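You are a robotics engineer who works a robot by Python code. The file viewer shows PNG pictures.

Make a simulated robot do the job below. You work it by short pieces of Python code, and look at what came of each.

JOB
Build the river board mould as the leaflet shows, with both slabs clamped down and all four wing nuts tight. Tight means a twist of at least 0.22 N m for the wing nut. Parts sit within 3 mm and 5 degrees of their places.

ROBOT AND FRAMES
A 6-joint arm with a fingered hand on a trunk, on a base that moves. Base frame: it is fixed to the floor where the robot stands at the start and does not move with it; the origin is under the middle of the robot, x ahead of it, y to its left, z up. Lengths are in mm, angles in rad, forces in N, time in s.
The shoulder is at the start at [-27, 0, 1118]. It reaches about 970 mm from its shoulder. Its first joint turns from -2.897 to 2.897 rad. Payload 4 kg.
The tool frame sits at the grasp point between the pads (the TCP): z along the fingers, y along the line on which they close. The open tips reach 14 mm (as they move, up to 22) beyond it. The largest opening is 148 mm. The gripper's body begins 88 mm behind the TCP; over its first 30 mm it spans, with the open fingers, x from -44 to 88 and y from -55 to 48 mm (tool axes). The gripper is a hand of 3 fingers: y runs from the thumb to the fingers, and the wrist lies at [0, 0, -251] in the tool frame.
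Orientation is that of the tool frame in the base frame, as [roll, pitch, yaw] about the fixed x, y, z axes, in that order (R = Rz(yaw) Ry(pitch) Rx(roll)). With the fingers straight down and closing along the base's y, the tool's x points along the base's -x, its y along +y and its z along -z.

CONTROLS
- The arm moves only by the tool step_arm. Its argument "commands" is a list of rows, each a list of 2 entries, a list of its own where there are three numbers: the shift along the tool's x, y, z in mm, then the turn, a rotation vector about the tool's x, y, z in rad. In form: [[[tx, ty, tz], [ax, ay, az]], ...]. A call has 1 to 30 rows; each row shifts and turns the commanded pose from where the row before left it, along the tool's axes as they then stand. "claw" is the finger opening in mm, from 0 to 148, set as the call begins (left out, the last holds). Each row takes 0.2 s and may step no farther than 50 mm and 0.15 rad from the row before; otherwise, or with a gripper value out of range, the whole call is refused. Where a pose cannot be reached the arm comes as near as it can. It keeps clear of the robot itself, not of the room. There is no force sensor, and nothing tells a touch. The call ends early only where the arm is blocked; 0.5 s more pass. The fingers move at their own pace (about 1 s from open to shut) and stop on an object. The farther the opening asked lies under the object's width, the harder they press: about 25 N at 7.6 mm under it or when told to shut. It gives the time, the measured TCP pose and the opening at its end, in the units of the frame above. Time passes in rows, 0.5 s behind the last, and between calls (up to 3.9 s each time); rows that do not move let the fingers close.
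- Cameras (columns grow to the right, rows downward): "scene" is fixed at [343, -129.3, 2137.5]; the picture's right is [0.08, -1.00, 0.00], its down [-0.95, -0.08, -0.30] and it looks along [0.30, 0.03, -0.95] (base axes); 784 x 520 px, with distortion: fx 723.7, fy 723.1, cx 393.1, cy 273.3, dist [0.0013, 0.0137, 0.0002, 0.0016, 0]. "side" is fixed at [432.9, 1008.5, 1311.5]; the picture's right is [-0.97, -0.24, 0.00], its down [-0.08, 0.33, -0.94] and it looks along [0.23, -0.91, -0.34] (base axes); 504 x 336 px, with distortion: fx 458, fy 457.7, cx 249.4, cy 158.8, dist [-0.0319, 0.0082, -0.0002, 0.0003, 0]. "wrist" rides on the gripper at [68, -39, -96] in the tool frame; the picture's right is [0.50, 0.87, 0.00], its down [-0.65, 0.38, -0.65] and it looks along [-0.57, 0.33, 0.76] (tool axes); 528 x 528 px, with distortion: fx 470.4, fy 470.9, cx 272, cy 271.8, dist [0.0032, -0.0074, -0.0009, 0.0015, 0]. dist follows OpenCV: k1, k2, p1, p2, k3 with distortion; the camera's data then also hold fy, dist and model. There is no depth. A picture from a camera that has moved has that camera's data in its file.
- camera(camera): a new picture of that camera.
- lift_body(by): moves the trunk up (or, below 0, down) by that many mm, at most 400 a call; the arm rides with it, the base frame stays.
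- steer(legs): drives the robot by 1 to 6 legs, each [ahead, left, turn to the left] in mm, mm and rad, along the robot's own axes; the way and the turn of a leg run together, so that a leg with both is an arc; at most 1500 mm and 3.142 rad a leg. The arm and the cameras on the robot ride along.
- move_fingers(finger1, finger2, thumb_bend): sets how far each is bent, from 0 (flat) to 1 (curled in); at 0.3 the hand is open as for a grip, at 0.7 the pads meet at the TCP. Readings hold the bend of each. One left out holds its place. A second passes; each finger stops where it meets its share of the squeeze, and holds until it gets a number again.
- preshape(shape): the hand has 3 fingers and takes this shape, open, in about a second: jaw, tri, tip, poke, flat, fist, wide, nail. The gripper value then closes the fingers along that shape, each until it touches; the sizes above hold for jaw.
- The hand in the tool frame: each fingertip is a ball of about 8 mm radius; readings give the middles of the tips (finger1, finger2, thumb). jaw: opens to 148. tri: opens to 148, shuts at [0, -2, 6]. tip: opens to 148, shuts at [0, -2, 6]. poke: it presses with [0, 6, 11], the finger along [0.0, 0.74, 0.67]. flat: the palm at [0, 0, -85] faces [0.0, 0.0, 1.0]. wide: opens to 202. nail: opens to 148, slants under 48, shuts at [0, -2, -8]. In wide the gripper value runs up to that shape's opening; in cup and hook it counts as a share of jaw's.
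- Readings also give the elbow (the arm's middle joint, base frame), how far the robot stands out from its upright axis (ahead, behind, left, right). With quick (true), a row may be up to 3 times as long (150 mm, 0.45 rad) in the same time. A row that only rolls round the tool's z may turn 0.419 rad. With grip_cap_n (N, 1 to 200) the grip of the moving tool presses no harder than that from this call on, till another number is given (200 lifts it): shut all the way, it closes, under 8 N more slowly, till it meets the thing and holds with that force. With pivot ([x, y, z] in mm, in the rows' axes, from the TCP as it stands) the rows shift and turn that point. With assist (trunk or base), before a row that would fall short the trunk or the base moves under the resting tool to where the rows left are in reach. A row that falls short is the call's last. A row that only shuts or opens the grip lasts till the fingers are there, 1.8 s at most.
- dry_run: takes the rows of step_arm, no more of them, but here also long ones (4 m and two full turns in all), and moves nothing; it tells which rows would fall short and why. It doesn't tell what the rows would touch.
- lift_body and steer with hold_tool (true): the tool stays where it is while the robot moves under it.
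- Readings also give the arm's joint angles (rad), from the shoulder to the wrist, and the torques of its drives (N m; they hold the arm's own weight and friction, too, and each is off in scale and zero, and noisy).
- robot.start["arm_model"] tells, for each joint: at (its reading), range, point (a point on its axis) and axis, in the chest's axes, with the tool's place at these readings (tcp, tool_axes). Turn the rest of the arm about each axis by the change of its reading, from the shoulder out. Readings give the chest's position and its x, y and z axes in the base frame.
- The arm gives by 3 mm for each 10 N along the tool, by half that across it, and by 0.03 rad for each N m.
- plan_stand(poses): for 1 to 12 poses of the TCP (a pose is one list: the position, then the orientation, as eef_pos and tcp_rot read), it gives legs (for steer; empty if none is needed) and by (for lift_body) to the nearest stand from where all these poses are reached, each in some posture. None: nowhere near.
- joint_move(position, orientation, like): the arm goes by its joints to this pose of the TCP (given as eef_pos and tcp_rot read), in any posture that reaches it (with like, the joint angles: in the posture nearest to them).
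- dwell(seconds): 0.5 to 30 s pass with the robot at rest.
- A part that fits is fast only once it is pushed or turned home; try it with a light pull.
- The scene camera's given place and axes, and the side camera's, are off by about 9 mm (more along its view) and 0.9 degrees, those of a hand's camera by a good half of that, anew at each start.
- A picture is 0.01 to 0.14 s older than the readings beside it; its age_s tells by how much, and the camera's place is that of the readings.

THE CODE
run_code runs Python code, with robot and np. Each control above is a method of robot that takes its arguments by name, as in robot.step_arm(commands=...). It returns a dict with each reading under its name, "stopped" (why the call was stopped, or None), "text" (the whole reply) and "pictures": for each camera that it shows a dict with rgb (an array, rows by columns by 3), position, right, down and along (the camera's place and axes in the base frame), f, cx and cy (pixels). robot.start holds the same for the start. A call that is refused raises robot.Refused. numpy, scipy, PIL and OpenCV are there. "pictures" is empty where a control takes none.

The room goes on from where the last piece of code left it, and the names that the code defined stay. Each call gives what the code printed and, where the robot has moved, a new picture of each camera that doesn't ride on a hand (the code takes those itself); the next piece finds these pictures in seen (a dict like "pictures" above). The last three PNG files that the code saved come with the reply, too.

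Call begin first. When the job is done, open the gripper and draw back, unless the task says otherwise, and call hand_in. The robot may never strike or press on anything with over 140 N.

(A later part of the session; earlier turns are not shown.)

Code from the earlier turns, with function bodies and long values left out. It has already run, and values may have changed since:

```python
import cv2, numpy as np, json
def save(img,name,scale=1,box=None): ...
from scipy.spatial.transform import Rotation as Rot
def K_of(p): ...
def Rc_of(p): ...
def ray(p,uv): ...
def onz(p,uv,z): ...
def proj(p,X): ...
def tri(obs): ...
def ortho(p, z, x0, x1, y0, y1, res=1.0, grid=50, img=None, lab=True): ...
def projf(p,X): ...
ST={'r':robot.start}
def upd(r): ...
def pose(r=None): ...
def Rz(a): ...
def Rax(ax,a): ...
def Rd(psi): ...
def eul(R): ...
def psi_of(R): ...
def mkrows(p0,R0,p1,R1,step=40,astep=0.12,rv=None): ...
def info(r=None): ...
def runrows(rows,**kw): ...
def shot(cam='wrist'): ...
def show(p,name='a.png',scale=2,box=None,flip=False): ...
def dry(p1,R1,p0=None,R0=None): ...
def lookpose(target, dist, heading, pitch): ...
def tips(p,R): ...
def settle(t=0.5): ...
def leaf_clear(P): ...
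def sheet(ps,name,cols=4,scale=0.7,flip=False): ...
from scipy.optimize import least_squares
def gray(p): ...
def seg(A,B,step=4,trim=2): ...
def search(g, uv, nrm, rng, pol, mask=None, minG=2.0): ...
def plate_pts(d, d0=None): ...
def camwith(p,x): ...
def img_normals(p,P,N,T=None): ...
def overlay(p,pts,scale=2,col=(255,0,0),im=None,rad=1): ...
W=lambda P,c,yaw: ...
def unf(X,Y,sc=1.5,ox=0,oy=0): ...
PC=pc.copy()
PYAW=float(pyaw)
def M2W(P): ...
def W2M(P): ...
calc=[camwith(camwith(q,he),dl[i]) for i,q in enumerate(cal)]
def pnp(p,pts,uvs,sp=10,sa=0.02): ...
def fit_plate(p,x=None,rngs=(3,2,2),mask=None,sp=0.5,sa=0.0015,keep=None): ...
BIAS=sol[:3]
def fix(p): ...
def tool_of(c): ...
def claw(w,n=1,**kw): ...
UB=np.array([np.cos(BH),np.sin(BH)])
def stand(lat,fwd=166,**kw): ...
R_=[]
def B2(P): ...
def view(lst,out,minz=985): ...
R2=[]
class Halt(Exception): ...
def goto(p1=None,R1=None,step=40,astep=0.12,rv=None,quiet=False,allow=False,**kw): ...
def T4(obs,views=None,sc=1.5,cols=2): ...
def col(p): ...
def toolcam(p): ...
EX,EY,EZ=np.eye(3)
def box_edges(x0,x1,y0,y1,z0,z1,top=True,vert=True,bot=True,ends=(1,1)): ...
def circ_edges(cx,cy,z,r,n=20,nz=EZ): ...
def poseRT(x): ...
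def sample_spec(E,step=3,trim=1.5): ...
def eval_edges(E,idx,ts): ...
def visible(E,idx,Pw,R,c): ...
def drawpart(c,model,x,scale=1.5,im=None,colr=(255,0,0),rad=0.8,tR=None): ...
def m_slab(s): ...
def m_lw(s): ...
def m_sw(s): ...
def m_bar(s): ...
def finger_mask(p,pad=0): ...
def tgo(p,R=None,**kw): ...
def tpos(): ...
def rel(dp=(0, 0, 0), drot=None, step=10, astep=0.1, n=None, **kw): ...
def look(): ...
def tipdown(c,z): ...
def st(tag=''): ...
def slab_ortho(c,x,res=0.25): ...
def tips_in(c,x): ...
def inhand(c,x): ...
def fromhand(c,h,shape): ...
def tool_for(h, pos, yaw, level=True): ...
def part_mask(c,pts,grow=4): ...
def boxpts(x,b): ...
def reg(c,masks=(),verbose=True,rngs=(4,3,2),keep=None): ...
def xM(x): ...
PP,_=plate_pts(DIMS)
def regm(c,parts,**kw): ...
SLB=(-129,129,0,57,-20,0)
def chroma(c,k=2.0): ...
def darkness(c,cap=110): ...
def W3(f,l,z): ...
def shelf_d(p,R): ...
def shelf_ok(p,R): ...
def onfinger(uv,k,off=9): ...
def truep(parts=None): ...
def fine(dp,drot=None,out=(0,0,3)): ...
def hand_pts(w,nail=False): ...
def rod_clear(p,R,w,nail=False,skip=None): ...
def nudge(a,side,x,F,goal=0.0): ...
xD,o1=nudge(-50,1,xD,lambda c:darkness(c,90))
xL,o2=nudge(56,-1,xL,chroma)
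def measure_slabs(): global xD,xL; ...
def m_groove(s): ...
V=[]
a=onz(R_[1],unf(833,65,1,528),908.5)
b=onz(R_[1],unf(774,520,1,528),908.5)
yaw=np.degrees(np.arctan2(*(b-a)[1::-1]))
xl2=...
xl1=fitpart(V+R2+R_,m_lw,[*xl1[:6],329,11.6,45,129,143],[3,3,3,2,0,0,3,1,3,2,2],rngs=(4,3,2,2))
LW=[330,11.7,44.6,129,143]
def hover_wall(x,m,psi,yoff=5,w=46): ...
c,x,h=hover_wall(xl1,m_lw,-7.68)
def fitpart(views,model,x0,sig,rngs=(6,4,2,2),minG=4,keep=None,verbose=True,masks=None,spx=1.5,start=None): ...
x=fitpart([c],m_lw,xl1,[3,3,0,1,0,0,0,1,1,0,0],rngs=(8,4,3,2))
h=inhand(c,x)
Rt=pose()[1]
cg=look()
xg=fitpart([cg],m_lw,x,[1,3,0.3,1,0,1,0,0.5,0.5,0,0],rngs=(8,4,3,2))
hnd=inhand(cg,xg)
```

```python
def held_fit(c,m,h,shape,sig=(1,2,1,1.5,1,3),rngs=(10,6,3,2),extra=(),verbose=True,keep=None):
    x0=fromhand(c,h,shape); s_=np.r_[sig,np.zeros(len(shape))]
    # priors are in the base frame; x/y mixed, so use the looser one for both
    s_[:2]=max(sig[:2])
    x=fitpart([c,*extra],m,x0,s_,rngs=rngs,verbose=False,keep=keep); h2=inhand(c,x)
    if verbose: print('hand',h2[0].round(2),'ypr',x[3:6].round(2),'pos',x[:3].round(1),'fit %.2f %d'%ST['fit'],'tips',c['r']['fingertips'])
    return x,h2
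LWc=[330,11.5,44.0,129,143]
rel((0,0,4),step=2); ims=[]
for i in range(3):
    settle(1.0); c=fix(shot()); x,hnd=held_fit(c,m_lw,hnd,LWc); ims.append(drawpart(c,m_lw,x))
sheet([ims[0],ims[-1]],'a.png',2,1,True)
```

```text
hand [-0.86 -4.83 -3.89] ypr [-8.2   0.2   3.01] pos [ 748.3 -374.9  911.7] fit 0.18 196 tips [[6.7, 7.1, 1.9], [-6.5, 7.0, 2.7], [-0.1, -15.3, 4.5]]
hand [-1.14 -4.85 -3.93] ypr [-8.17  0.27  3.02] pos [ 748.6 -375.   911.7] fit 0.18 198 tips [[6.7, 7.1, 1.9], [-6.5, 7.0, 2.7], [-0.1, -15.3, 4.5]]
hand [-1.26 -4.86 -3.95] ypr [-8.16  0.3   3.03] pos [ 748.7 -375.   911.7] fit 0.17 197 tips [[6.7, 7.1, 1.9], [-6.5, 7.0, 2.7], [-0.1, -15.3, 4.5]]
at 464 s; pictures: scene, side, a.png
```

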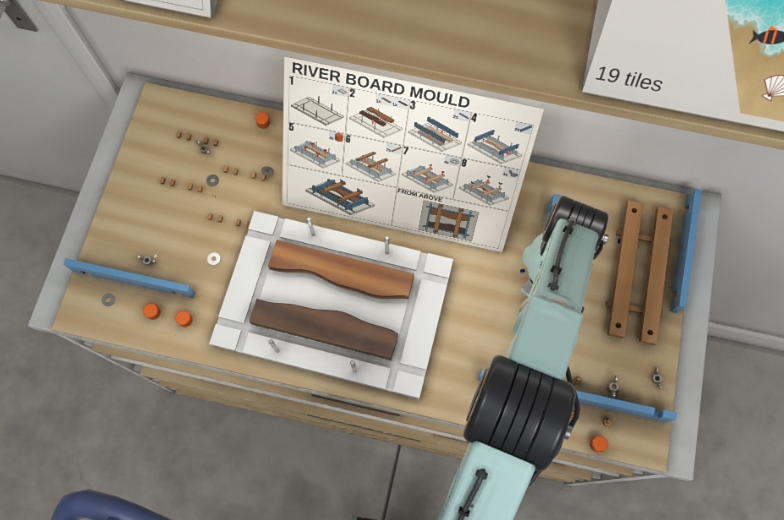

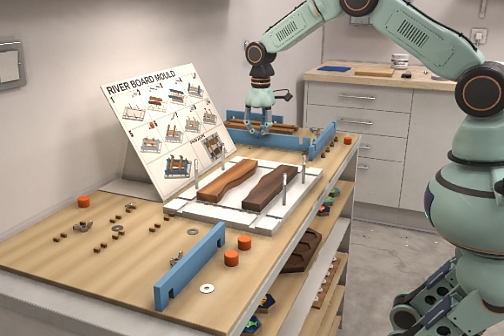

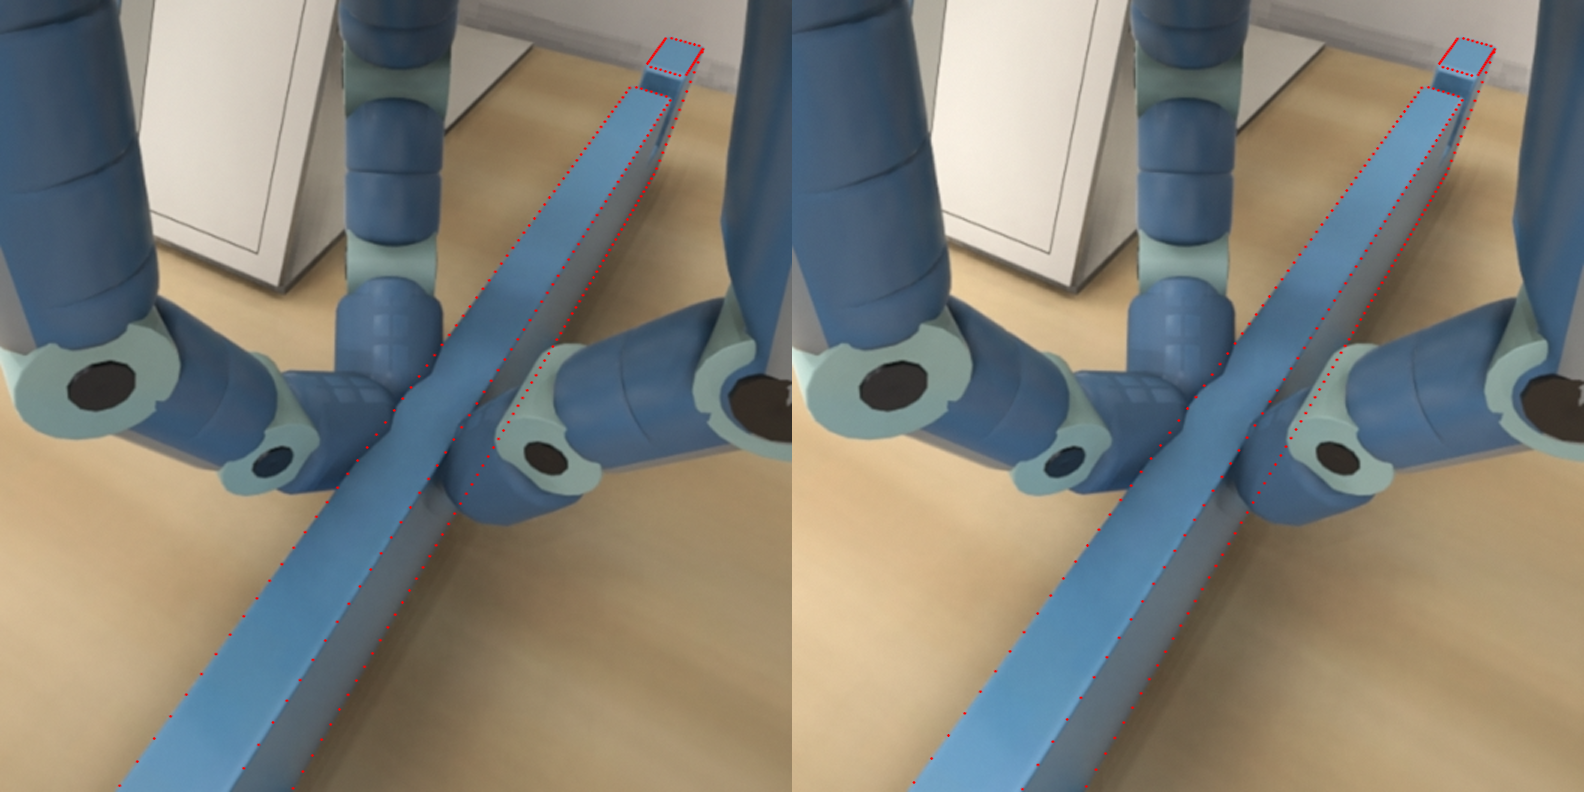

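```python
x,h0=held_fit(c,m_lw,inhand(cg,xg),LWc,sig=(0.7,1,0.5,1.5,1,3))
rel((0,0,100),step=12)
tgo(W3(700,-200,1008),Rd(-7.7),step=15); tgo(W3(720,-60,1008),Rd(80),step=15,astep=0.06)
def tool_exact(h,x):
    t,R=poseRT(x); Rt=R@h[1].T; return t-Rt@h[0],Rt
goal=np.r_[M2W([86,0,39.6]),PYAW+90,0,0]
P_,R_t=tool_exact(h0,goal)
tgo(P_+[0,0,88],R_t,step=15); tgo(P_+[0,0,32],R_t,step=10); c=look(); info()
LWB=(-165,165,-6,6,-45,0); SWB=(-115,115,-6,6,-45,0)
c=regm(c,[(fromhand(c,h0,LWc),LWB),(xL,SLB),(xD,SLB)])
x,h=held_fit(c,m_lw,h0,LWc,sig=(0.7,1,0.5,1.5,1,3)); print(xM(x))
sd=fix(shot('side'));sc=fix(shot('scene'))
save(overlay(c,M2W(PP),2,(0,160,0),drawpart(c,m_lw,x,2))[::-1,::-1],'a.png'); save(drawpart(sd,m_lw,x,6,rad=1),'b.png',1,(900,600,2000,1400))
```

```text
hand [-0.62 -4.81 -3.82] ypr [-8.22  0.13  3.05] pos [ 748.  -374.9  911.6] fit 0.17 194 tips [[6.7, 7.1, 1.9], [-6.5, 7.0, 2.7], [-0.1, -15.3, 4.5]]
t 478.8 p [766.9 -23.6 948.7] psi 80.4 z [ 0.061 -0.    -0.998] w 16.5 q [-0.396, 0.688, 0.0, 1.302, -0.086, 0.965, -2.676] base [181.7, -175.4, -0.138] trunk [-268.0, 49.0]
reg [ 0.596  0.107 -1.41 ] [ 0.004 -0.001 -0.008] med 0.10 66
hand [-0.68 -4.74 -3.86] ypr [80.13 -0.01 -0.86] pos [773.5 -24.4 950.6] fit 0.10 177 tips [[4.9, 6.0, 1.6], [-5.0, 6.7, 1.8], [-0.1, -15.3, 4.5]]
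[86.307 -1.614 71.229 90.246 -0.01  -0.864]
at 479 s; pictures: scene, side, a.png, b.png
```

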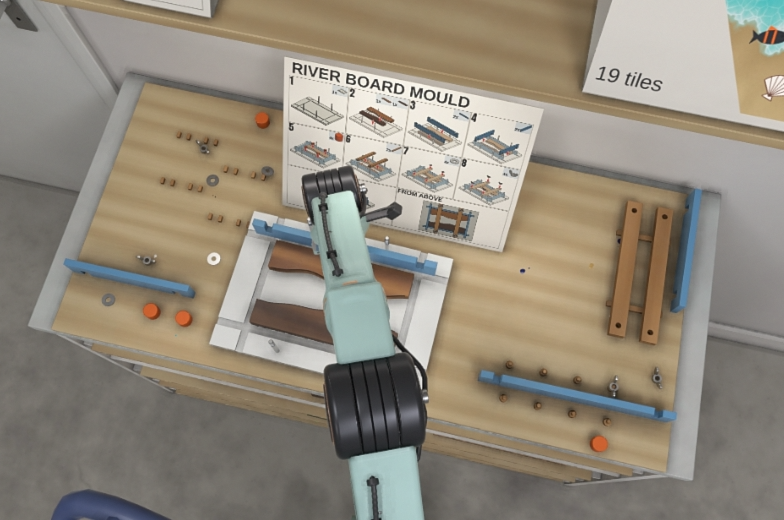

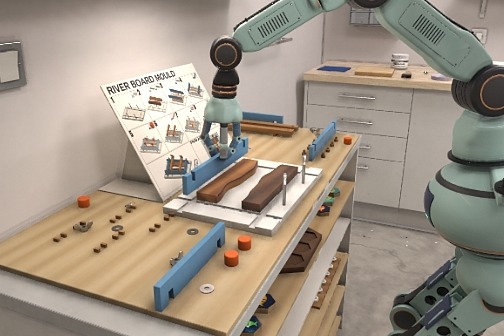

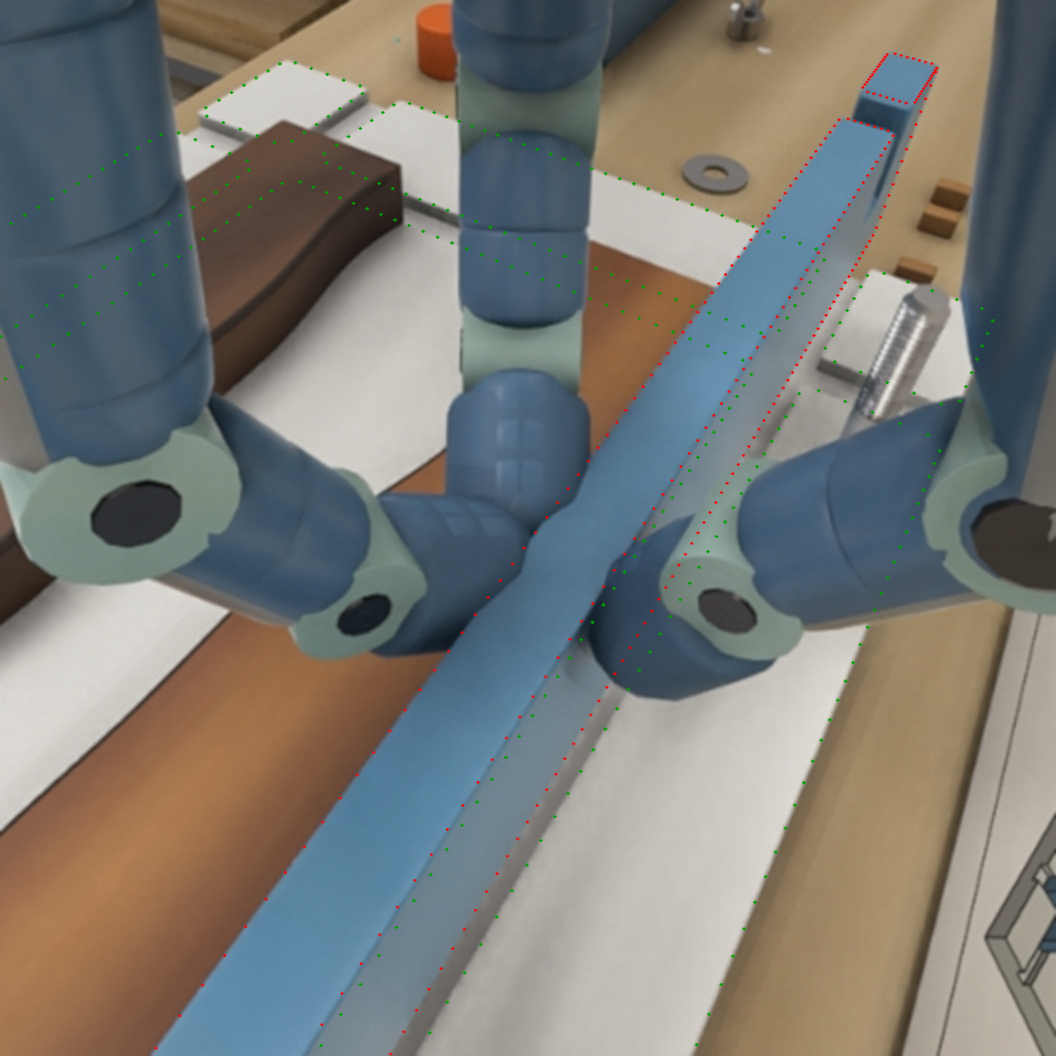

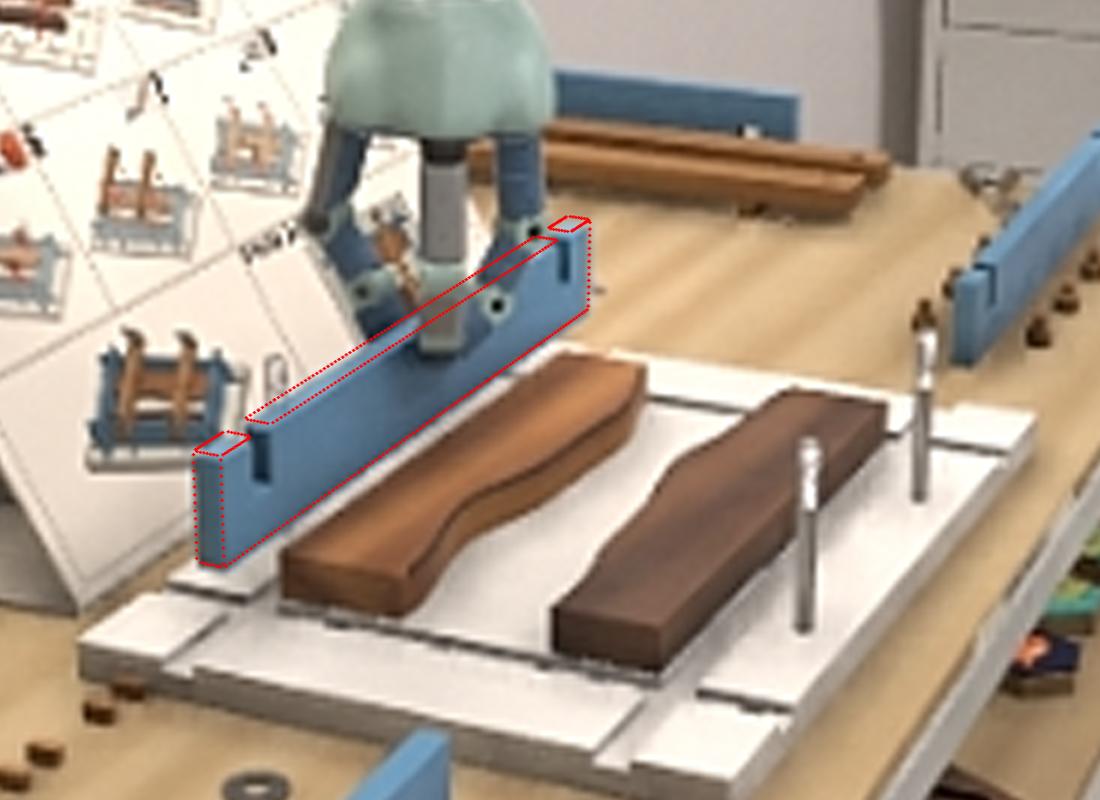

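```python
def arm_mask(c):
    r=c['r'];p,R=c['tp']+BIAS,c['tR'];H=hand_pts(r['width'],r['shape']=='nail');S=np.c_[p+H[:,:3]@R.T,H[:,3]+4]
    wr=p-251*R[:,2];el=np.array(r['elbow']);sh=np.array(r['chest position'])+[30,0,0]
    S=np.vstack([S]+[np.r_[p-R[:,2]*d,58] for d in np.linspace(115,251,8)]+[np.r_[p+R@[75,-40,-102],30]]+[np.r_[wr+(el-wr)*t,62] for t in np.linspace(0,1,15)]+[np.r_[el+(sh-el)*t,85] for t in np.linspace(0,1,15)])
    m=np.zeros(c['rgb'].shape[:2],np.uint8);d=(S[:,:3]-c['position'])@Rc_of(c)[:,2]
    for uv,rr,dd in zip(projf(c,S[:,:3]),S[:,3],d):
        if dd>50 and abs(uv).max()<3000: cv2.circle(m,(int(uv[0]),int(uv[1])),int(rr*c['f']/dd)+1,1,-1)
    return m>0
_fm=finger_mask
def finger_mask(p,pad=0):
    if p.get('cam')=='wrist': return _fm(p,pad)
    return arm_mask(p) if 'r' in p else np.zeros(p['rgb'].shape[:2],bool)
PARTS={'L':(xL,SLB),'D':(xD,SLB)}
def observe(m,h,shape,box,sig=(1,2,0.7,1.5,1,3),fixed=True,rngs=(6,3,2),keep=None):
    c=look(); c=regm(c,[(fromhand(c,h,shape),box)]+list(PARTS.values()),verbose=False)
    ex=[fix(shot('side')),fix(shot('scene'))] if fixed else []
    x,h2=held_fit(c,m,h,shape,sig=sig,extra=ex,verbose=False,rngs=rngs,keep=keep)
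    print('M',xM(x).round(2),'hand',h2[0].round(1),'fit %.2f %d'%ST['fit'],'tq',ST['r']['joint torques'][1],ST['r']['joint torques'][3]); return c,x,h2,ex
def correct(c,x,goal,out=None,step=4,gain_rot=1.0):
    # move the tool so that the part goes from x to goal
    pt,Rt=tool_of(c);t,R=poseRT(x);tg,Rg=poseRT(goal);dr=Rot.from_matrix(Rg@R.T).as_rotvec()*gain_rot;dR=Rot.from_rotvec(dr).as_matrix()
    dp=tg+dR@(pt-t)-pt
    return rel(dp,np.degrees(dr),step=step) if out is None else fine(dp,np.degrees(dr),out=out)
def G_(a,b,z,yaw): return np.r_[M2W([a,b,z]),PYAW+yaw,0,0]
c,x,h,ex=observe(m_lw,h0,LWc,LWB)
correct(c,x,G_(87.3,0,68,90)); c,x,h,ex=observe(m_lw,h,LWc,LWB)
correct(c,x,G_(87.0,0,48,90)); c,x,h,ex=observe(m_lw,h,LWc,LWB)
def showfit(c,m,x,ex,box=(900,600,2000,1400)):
    save(overlay(c,M2W(PP),2,(0,160,0),drawpart(c,m,x,2))[::-1,::-1],'a.png')
    if ex: save(drawpart(ex[0],m,x,6,rad=1),'b.png',1,box)
showfit(c,m_lw,x,ex)
```

```text
M [86.1  -0.1  70.23 90.24 -0.12 -0.95] hand [-2.  -4.4 -3. ] fit 0.25 663 tq -24.43 -6.3
M [86.84  0.23 67.98 89.91  0.2   0.41] hand [-1.4 -4.4 -2.8] fit 0.27 662 tq -24.46 -5.87
M [87.19  0.37 48.55 89.86  0.22 -0.25] hand [-1.6 -4.5 -3.1] fit 0.28 659 tq -24.64 -6.07
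at 482 s; pictures: scene, side, a.png, b.png
```

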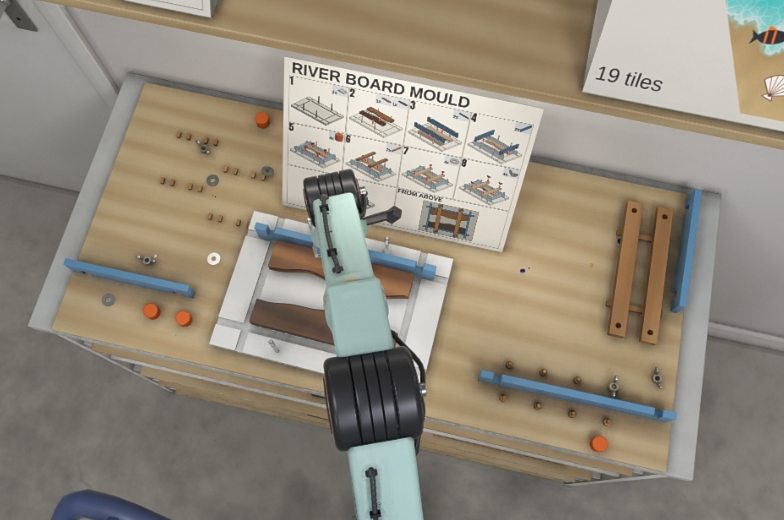

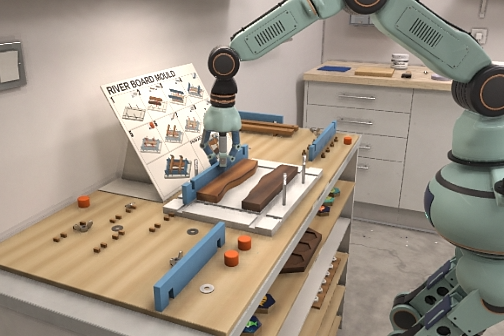

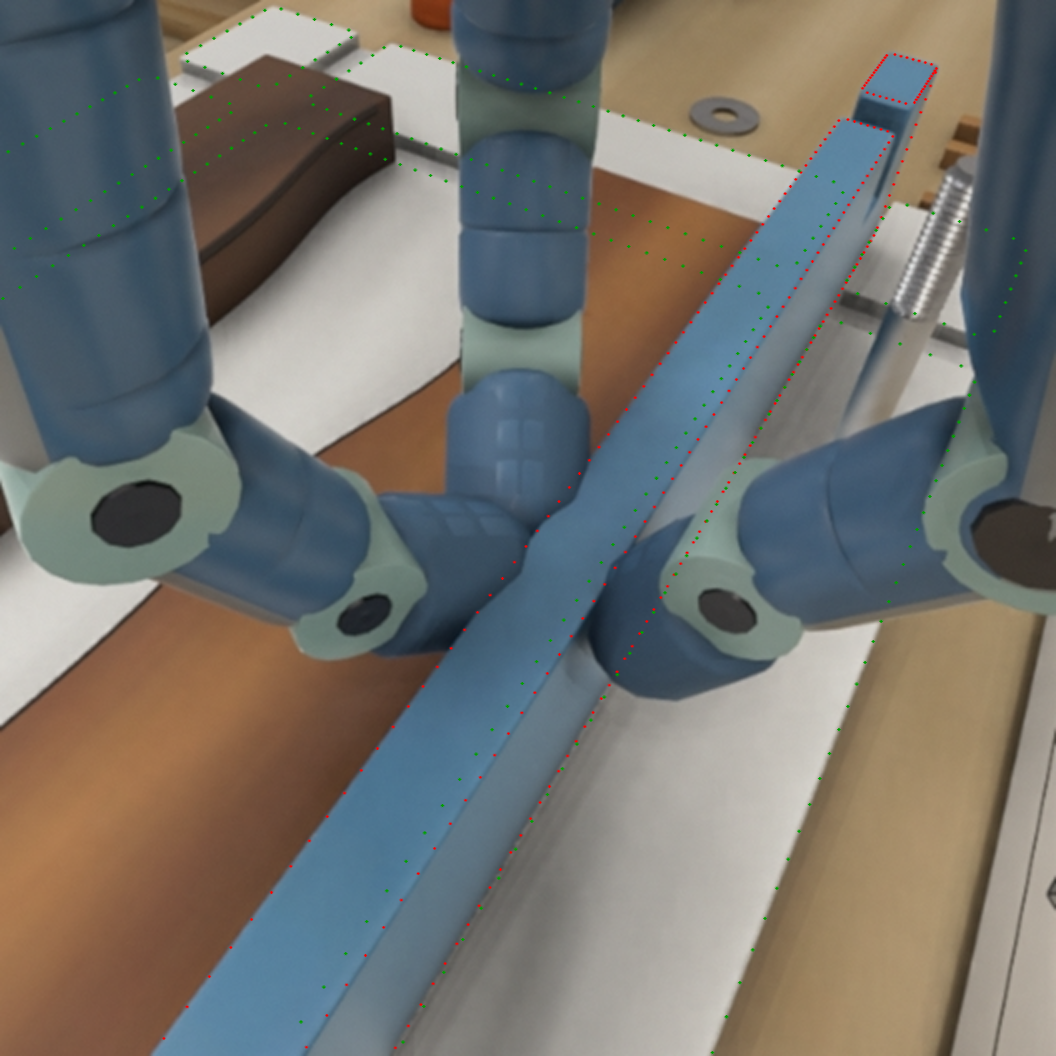

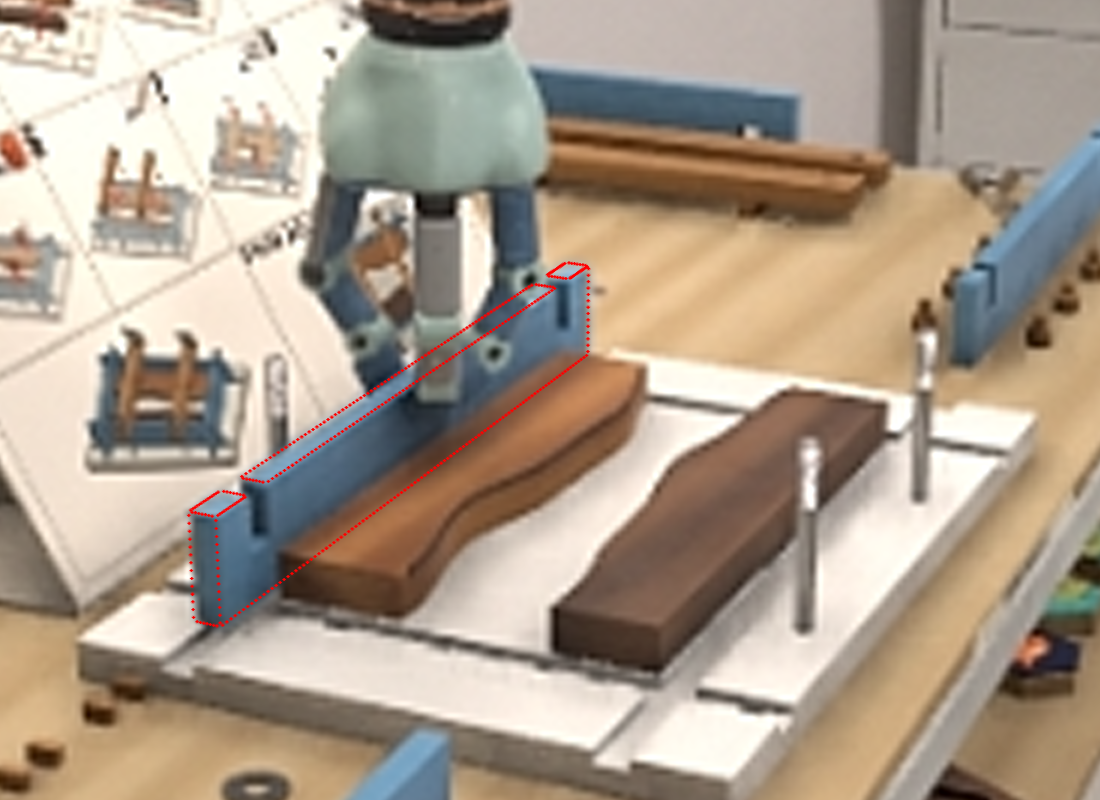

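```python
correct(c,x,G_(86.0,0,46.5,90)); c,x,h,ex=observe(m_lw,h,LWc,LWB)
correct(c,x,G_(86.0,0,42.5,90),step=2); c,x,h,ex=observe(m_lw,h,LWc,LWB)
showfit(c,m_lw,x,ex)
```

```text
M [85.69  0.52 45.62 89.87 -0.32  1.19] hand [-1.5 -4.5 -3. ] fit 0.29 661 tq -24.31 -6.34
M [86.29 -0.08 43.06 89.92  0.02  0.37] hand [-1.3 -4.5 -2.9] fit 0.30 658 tq -24.45 -6.64
at 485 s; pictures: scene, side, a.png, b.png
```

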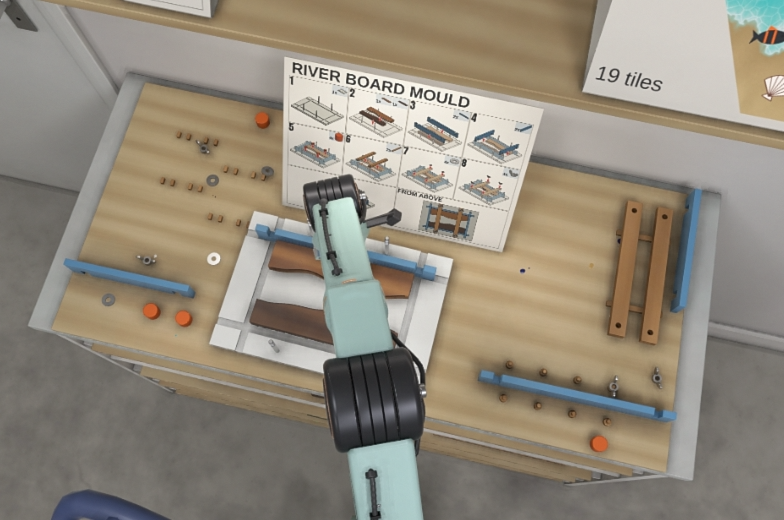

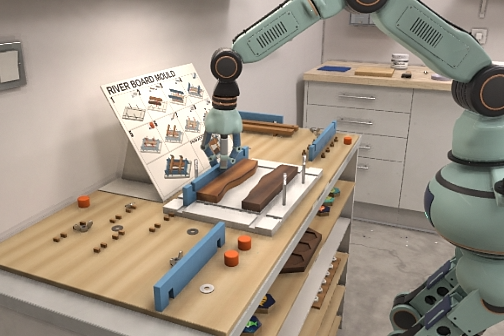

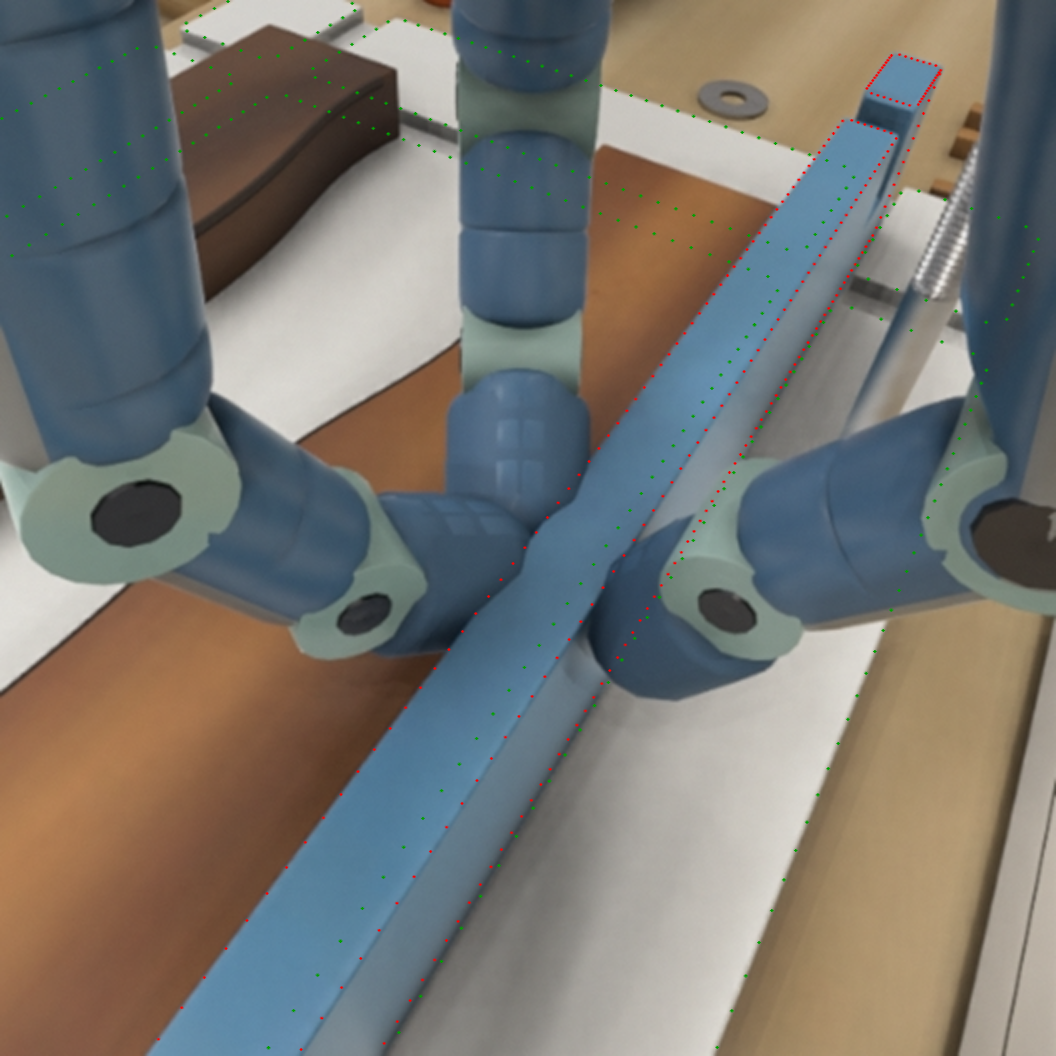

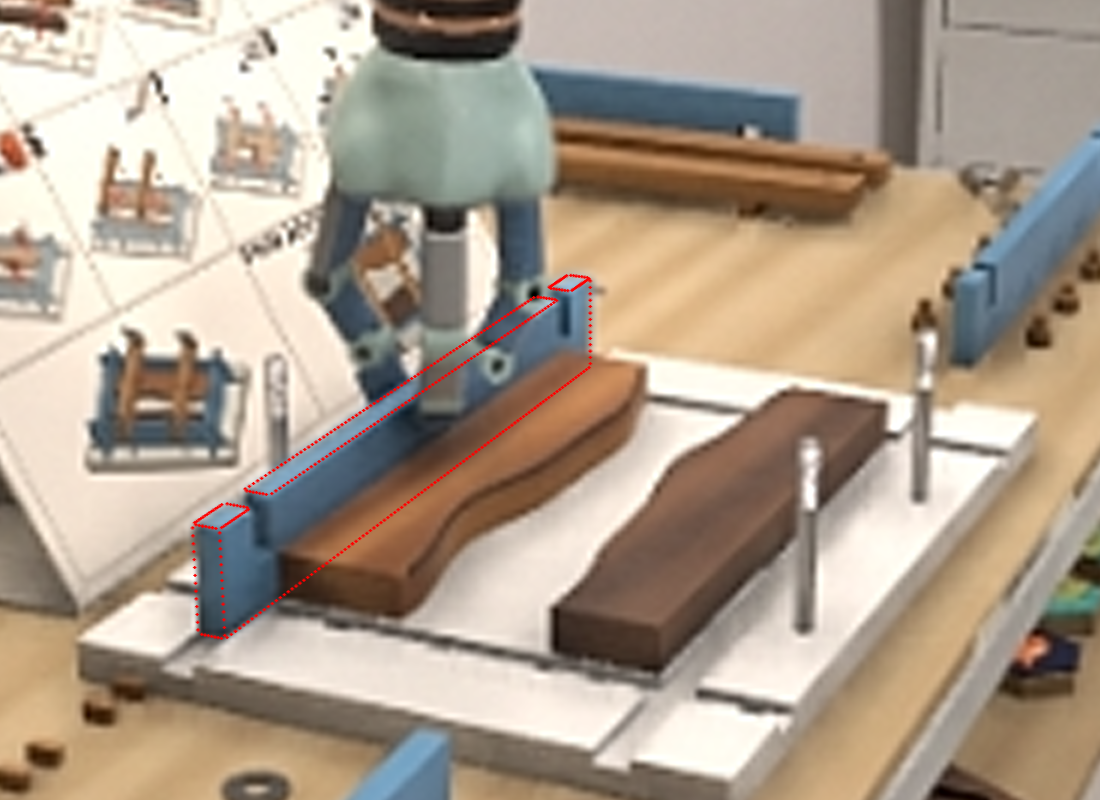

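```python
rel((0,0,-3.3),step=2); c,x,h,ex=observe(m_lw,h,LWc,LWB)
if xM(x)[2]<41.5:
    claw(40,2); st(); rel((0,0,60),step=10); c=look()
    c=regm(c,[(x,LWB)]+list(PARTS.values())); ex=[fix(shot('side')),fix(shot('scene'))]
    xW1=fitpart([c]+ex,m_lw,x,[2,2,2,1,1,2,0,0,0,0,0],rngs=(4,3,2)); print(xM(xW1)); PARTS['W1']=(xW1,LWB)
    showfit(c,m_lw,xW1,ex)
```

```text
M [86.3  -0.22 40.2  89.93  0.08 -0.27] hand [-1.6 -4.6 -3.2] fit 0.24 633 tq -24.45 -6.02
 p [768.016 -23.452 916.642] w 41.2 tips [[23.7, 13.5, 4.9], [-22.8, 13.3, 4.7], [-0.1, -28.2, 6.4]] tq [-0.48, -23.48, 0.47, -5.85, -0.05, -0.07, 0.13]
reg [ 1.127 -1.03  -0.297] [ 0.004  0.007 -0.014] med 0.12 76
fit [773.65 -23.01 919.4   79.78   0.08  -0.75 330.    11.5   44.   129.   143.  ] med 0.30 px n [229, 387, 190] sd [0.08 0.31 0.25 0.04 0.12 0.15]
[86.206 -0.182 39.978 89.892  0.08  -0.752]
at 490 s; pictures: scene, side, a.png, b.png
```

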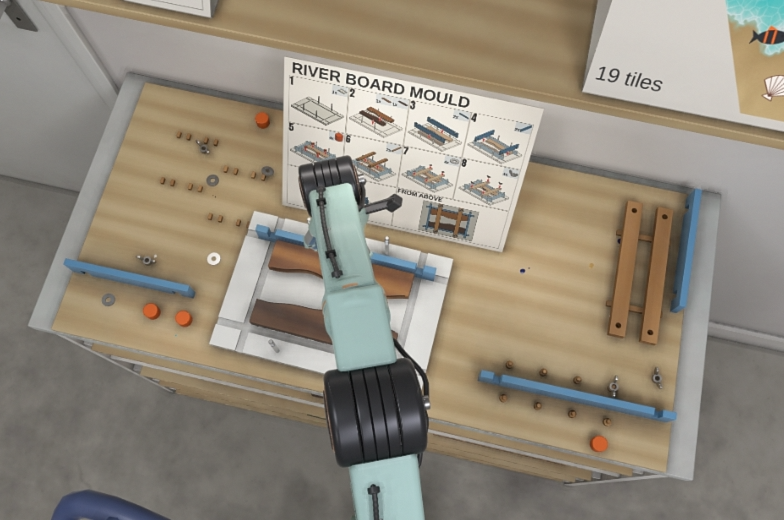

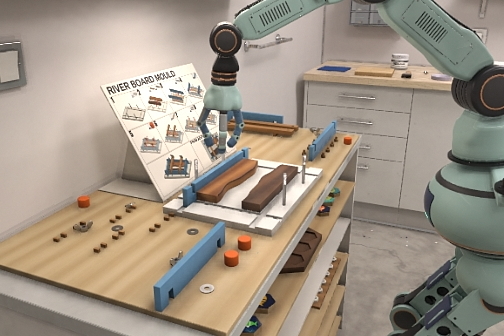

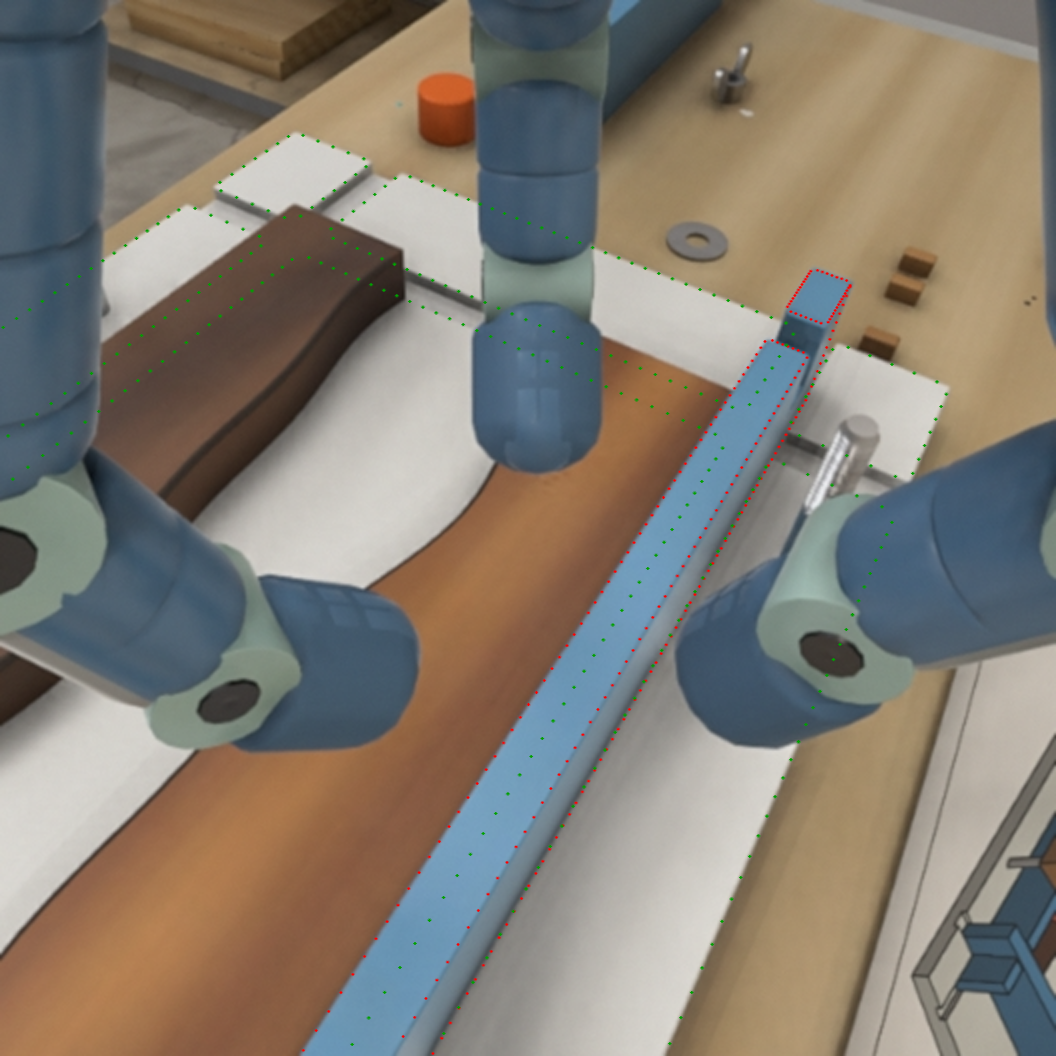

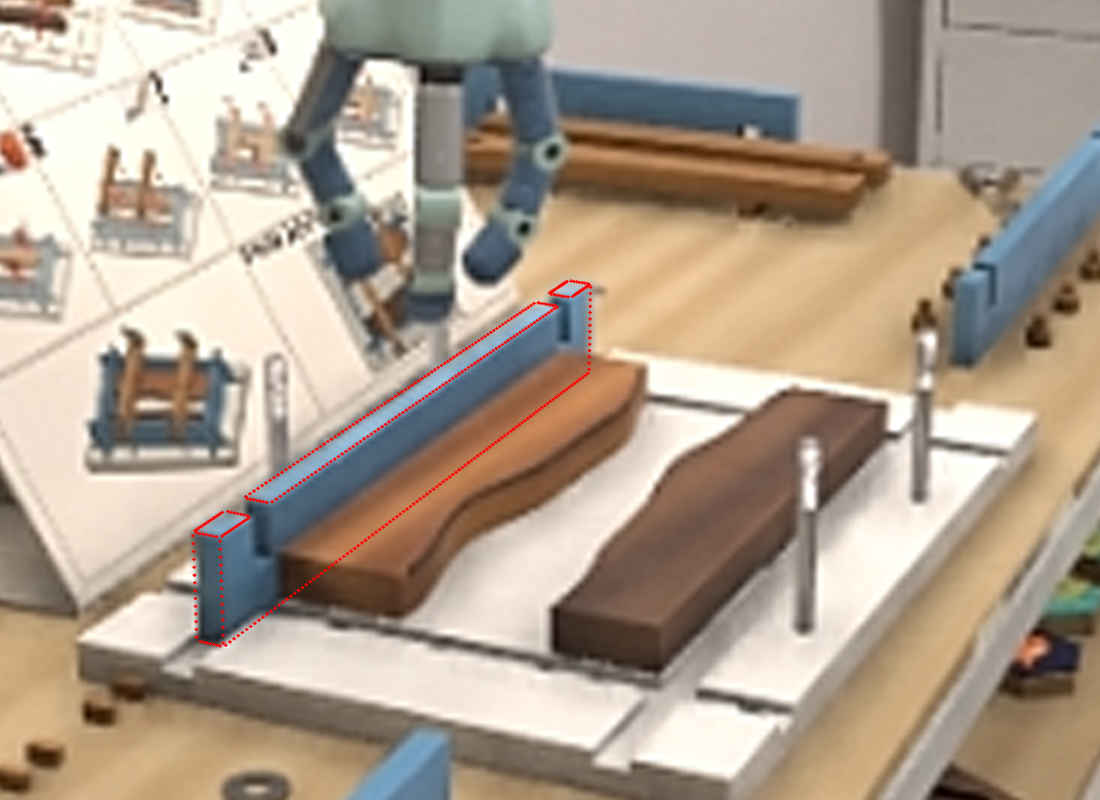

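```python
tgo(M2W([40,-60,130]),Rd(0)); tgo(W3(640,-330,1000),Rd(-98.3))
xl2[2]=907.9; xl2[6:]=LWc
def grab_wall(x,m,psi,shape):
    t,R=poseRT(x); Rt=Rd(psi); G=t+Rt@[0,5,0]
    tgo(G+[0,0,60],Rt,claw=46); tgo(G+[0,0,22],Rt,step=12); c=look()
    y=fitpart([c],m,x,[1,1,0,1,0,0]+[0]*(len(x)-6),rngs=(8,4,3,2)); h=inhand(c,y); print('in hand',h[0])
    if ST['fit'][0]>0.6 or ST['fit'][1]<100 or np.linalg.norm(y[:2]-x[:2])>4: save(drawpart(c,m,y)[::-1,::-1],'a.png'); raise Halt('moved')
    d=h[0]-[0,-5,-3.5]; d[0]=(d[0]+((t-tpos())@Rt)[0])/2
    rel(pose()[1]@d,step=6); st()
    for w in(26,18,10): claw(w,2,grip_cap_n=20)
    cg=look(); st(); xg=fitpart([cg],m,y,[1,1,0.3,1,0.2,3]+[0]*(len(x)-6),rngs=(8,4,3,2)); return cg,xg,inhand(cg,xg)
cg,xg,h0=grab_wall(xl2,m_lw,-98.28,LWc)
save(drawpart(cg,m_lw,xg,2)[::-1,::-1],'a.png')
```

```text
fit [ 550.3  -435.24  907.9    81.71    0.      0.    330.     11.5    44.    129.    143.  ] med 0.32 px n [231] sd [0.07 0.36 0.04]
in hand [-0.334 -4.696 21.615]
 p [ 555.116 -435.852  904.142] w 47.9 tips [[27.3, 15.5, 4.7], [-27.3, 15.6, 4.9], [-0.6, -31.4, 5.2]] tq [1.43, -17.76, 0.36, -3.9, 0.07, -0.07, 0.06]
 p [ 555.116 -435.952  903.942] w 18.9 tips [[6.1, 6.5, 1.5], [-6.3, 6.9, 1.9], [-0.7, -16.5, 5.7]] tq [1.74, -18.37, 0.09, -4.43, 0.01, 0.13, 0.07]
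fit [ 549.76 -435.53  908.2    81.45    0.1    -2.42  330.     11.5    44.    129.    143.  ] med 0.20 px n [189] sd [0.12 0.74 0.26 0.05 0.14 0.14]
at 504 s; pictures: scene, side, a.png
```

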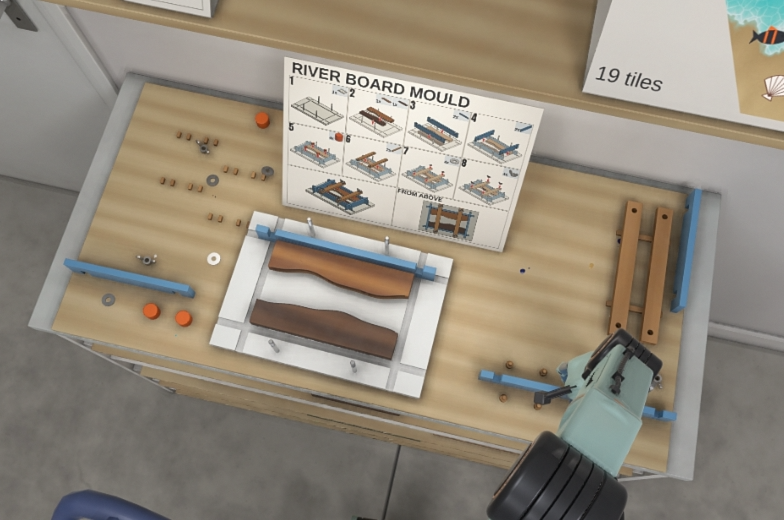

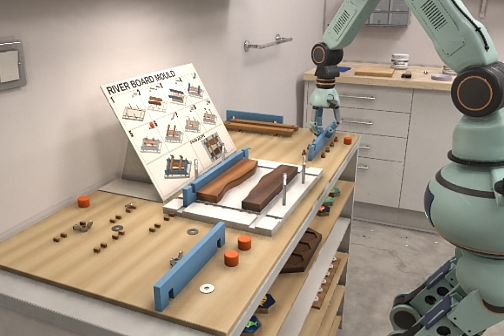

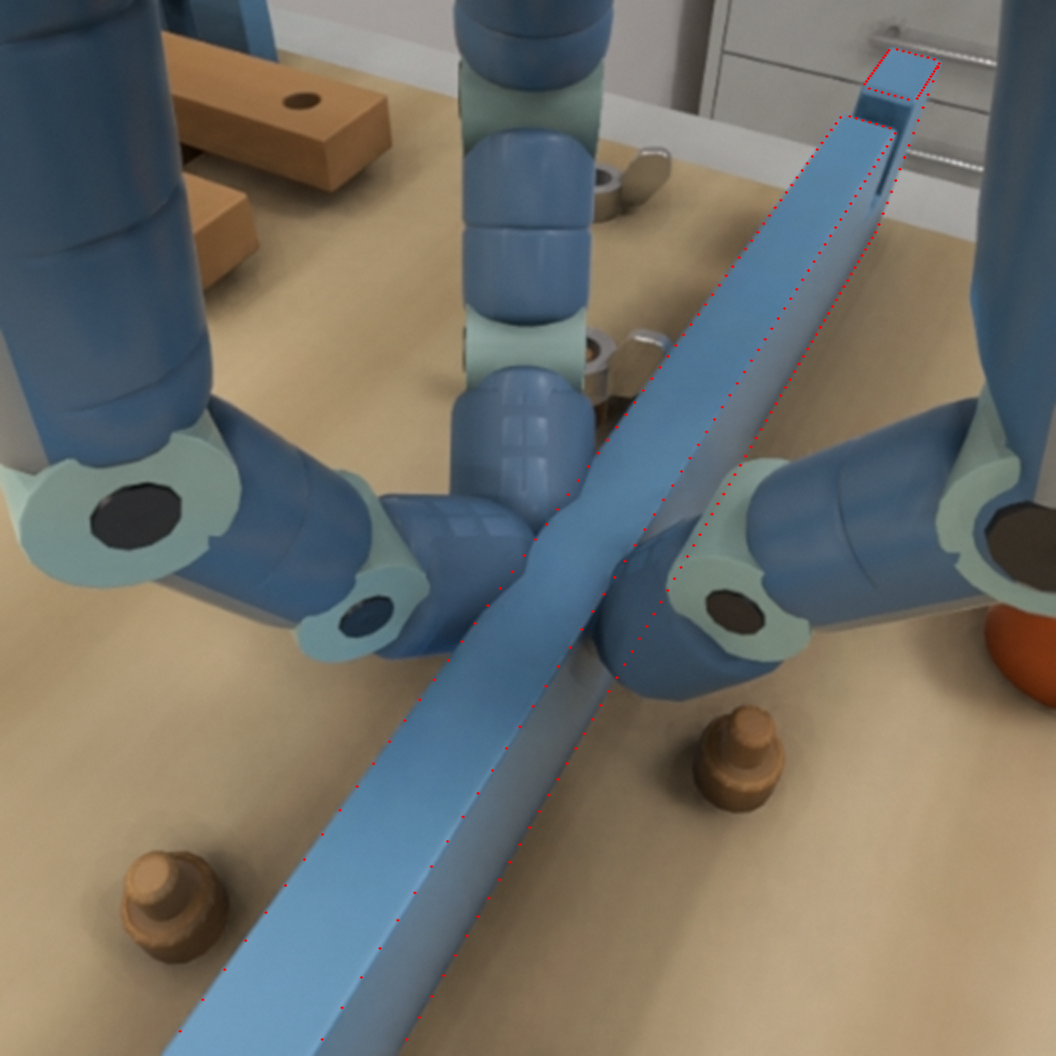

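```python
rel(np.r_[-2.5*UB,6],step=2); rel((0,0,98),step=10); c=look(); x,h0=held_fit(c,m_lw,h0,LWc,sig=(0.7,1,0.5,1.5,1,3))
tgo(W3(640,-150,1008),Rd(-99),step=18)
goal=G_(-86,0,40,90); P_,R_t=tool_exact(h0,goal)
tgo(P_+[0,0,90],R_t,step=18); tgo(P_+[0,0,32],R_t,step=10)
c,x,h,ex=observe(m_lw,h0,LWc,LWB)
correct(c,x,G_(-87.3,0,68,90)); c,x,h,ex=observe(m_lw,h,LWc,LWB)
correct(c,x,G_(-87.0,0,48,90)); c,x,h,ex=observe(m_lw,h,LWc,LWB)
showfit(c,m_lw,x,ex,(1000,700,2100,1500))
```

```text
hand [ 0.43 -5.31 -4.02] ypr [81.88  0.09 -2.45] pos [ 547.7 -435.7 1012.2] fit 0.16 172 tips [[6.1, 6.5, 1.5], [-6.3, 6.9, 1.9], [-0.7, -16.5, 5.7]]
M [-85.39  -0.91  72.3   90.08   0.48  -0.15] hand [ 0.3 -5.  -3.5] fit 0.24 573 tq -18.7 -4.79
M [-86.97  -0.03  67.16  90.02   0.1    0.13] hand [ 0.3 -5.  -3.4] fit 0.24 570 tq -18.77 -5.04
M [-86.51   0.51  48.79  90.07   0.1    0.2 ] hand [-0.9 -4.9 -3. ] fit 0.23 589 tq -19.12 -5.18
at 519 s; pictures: scene, side, a.png, b.png
```

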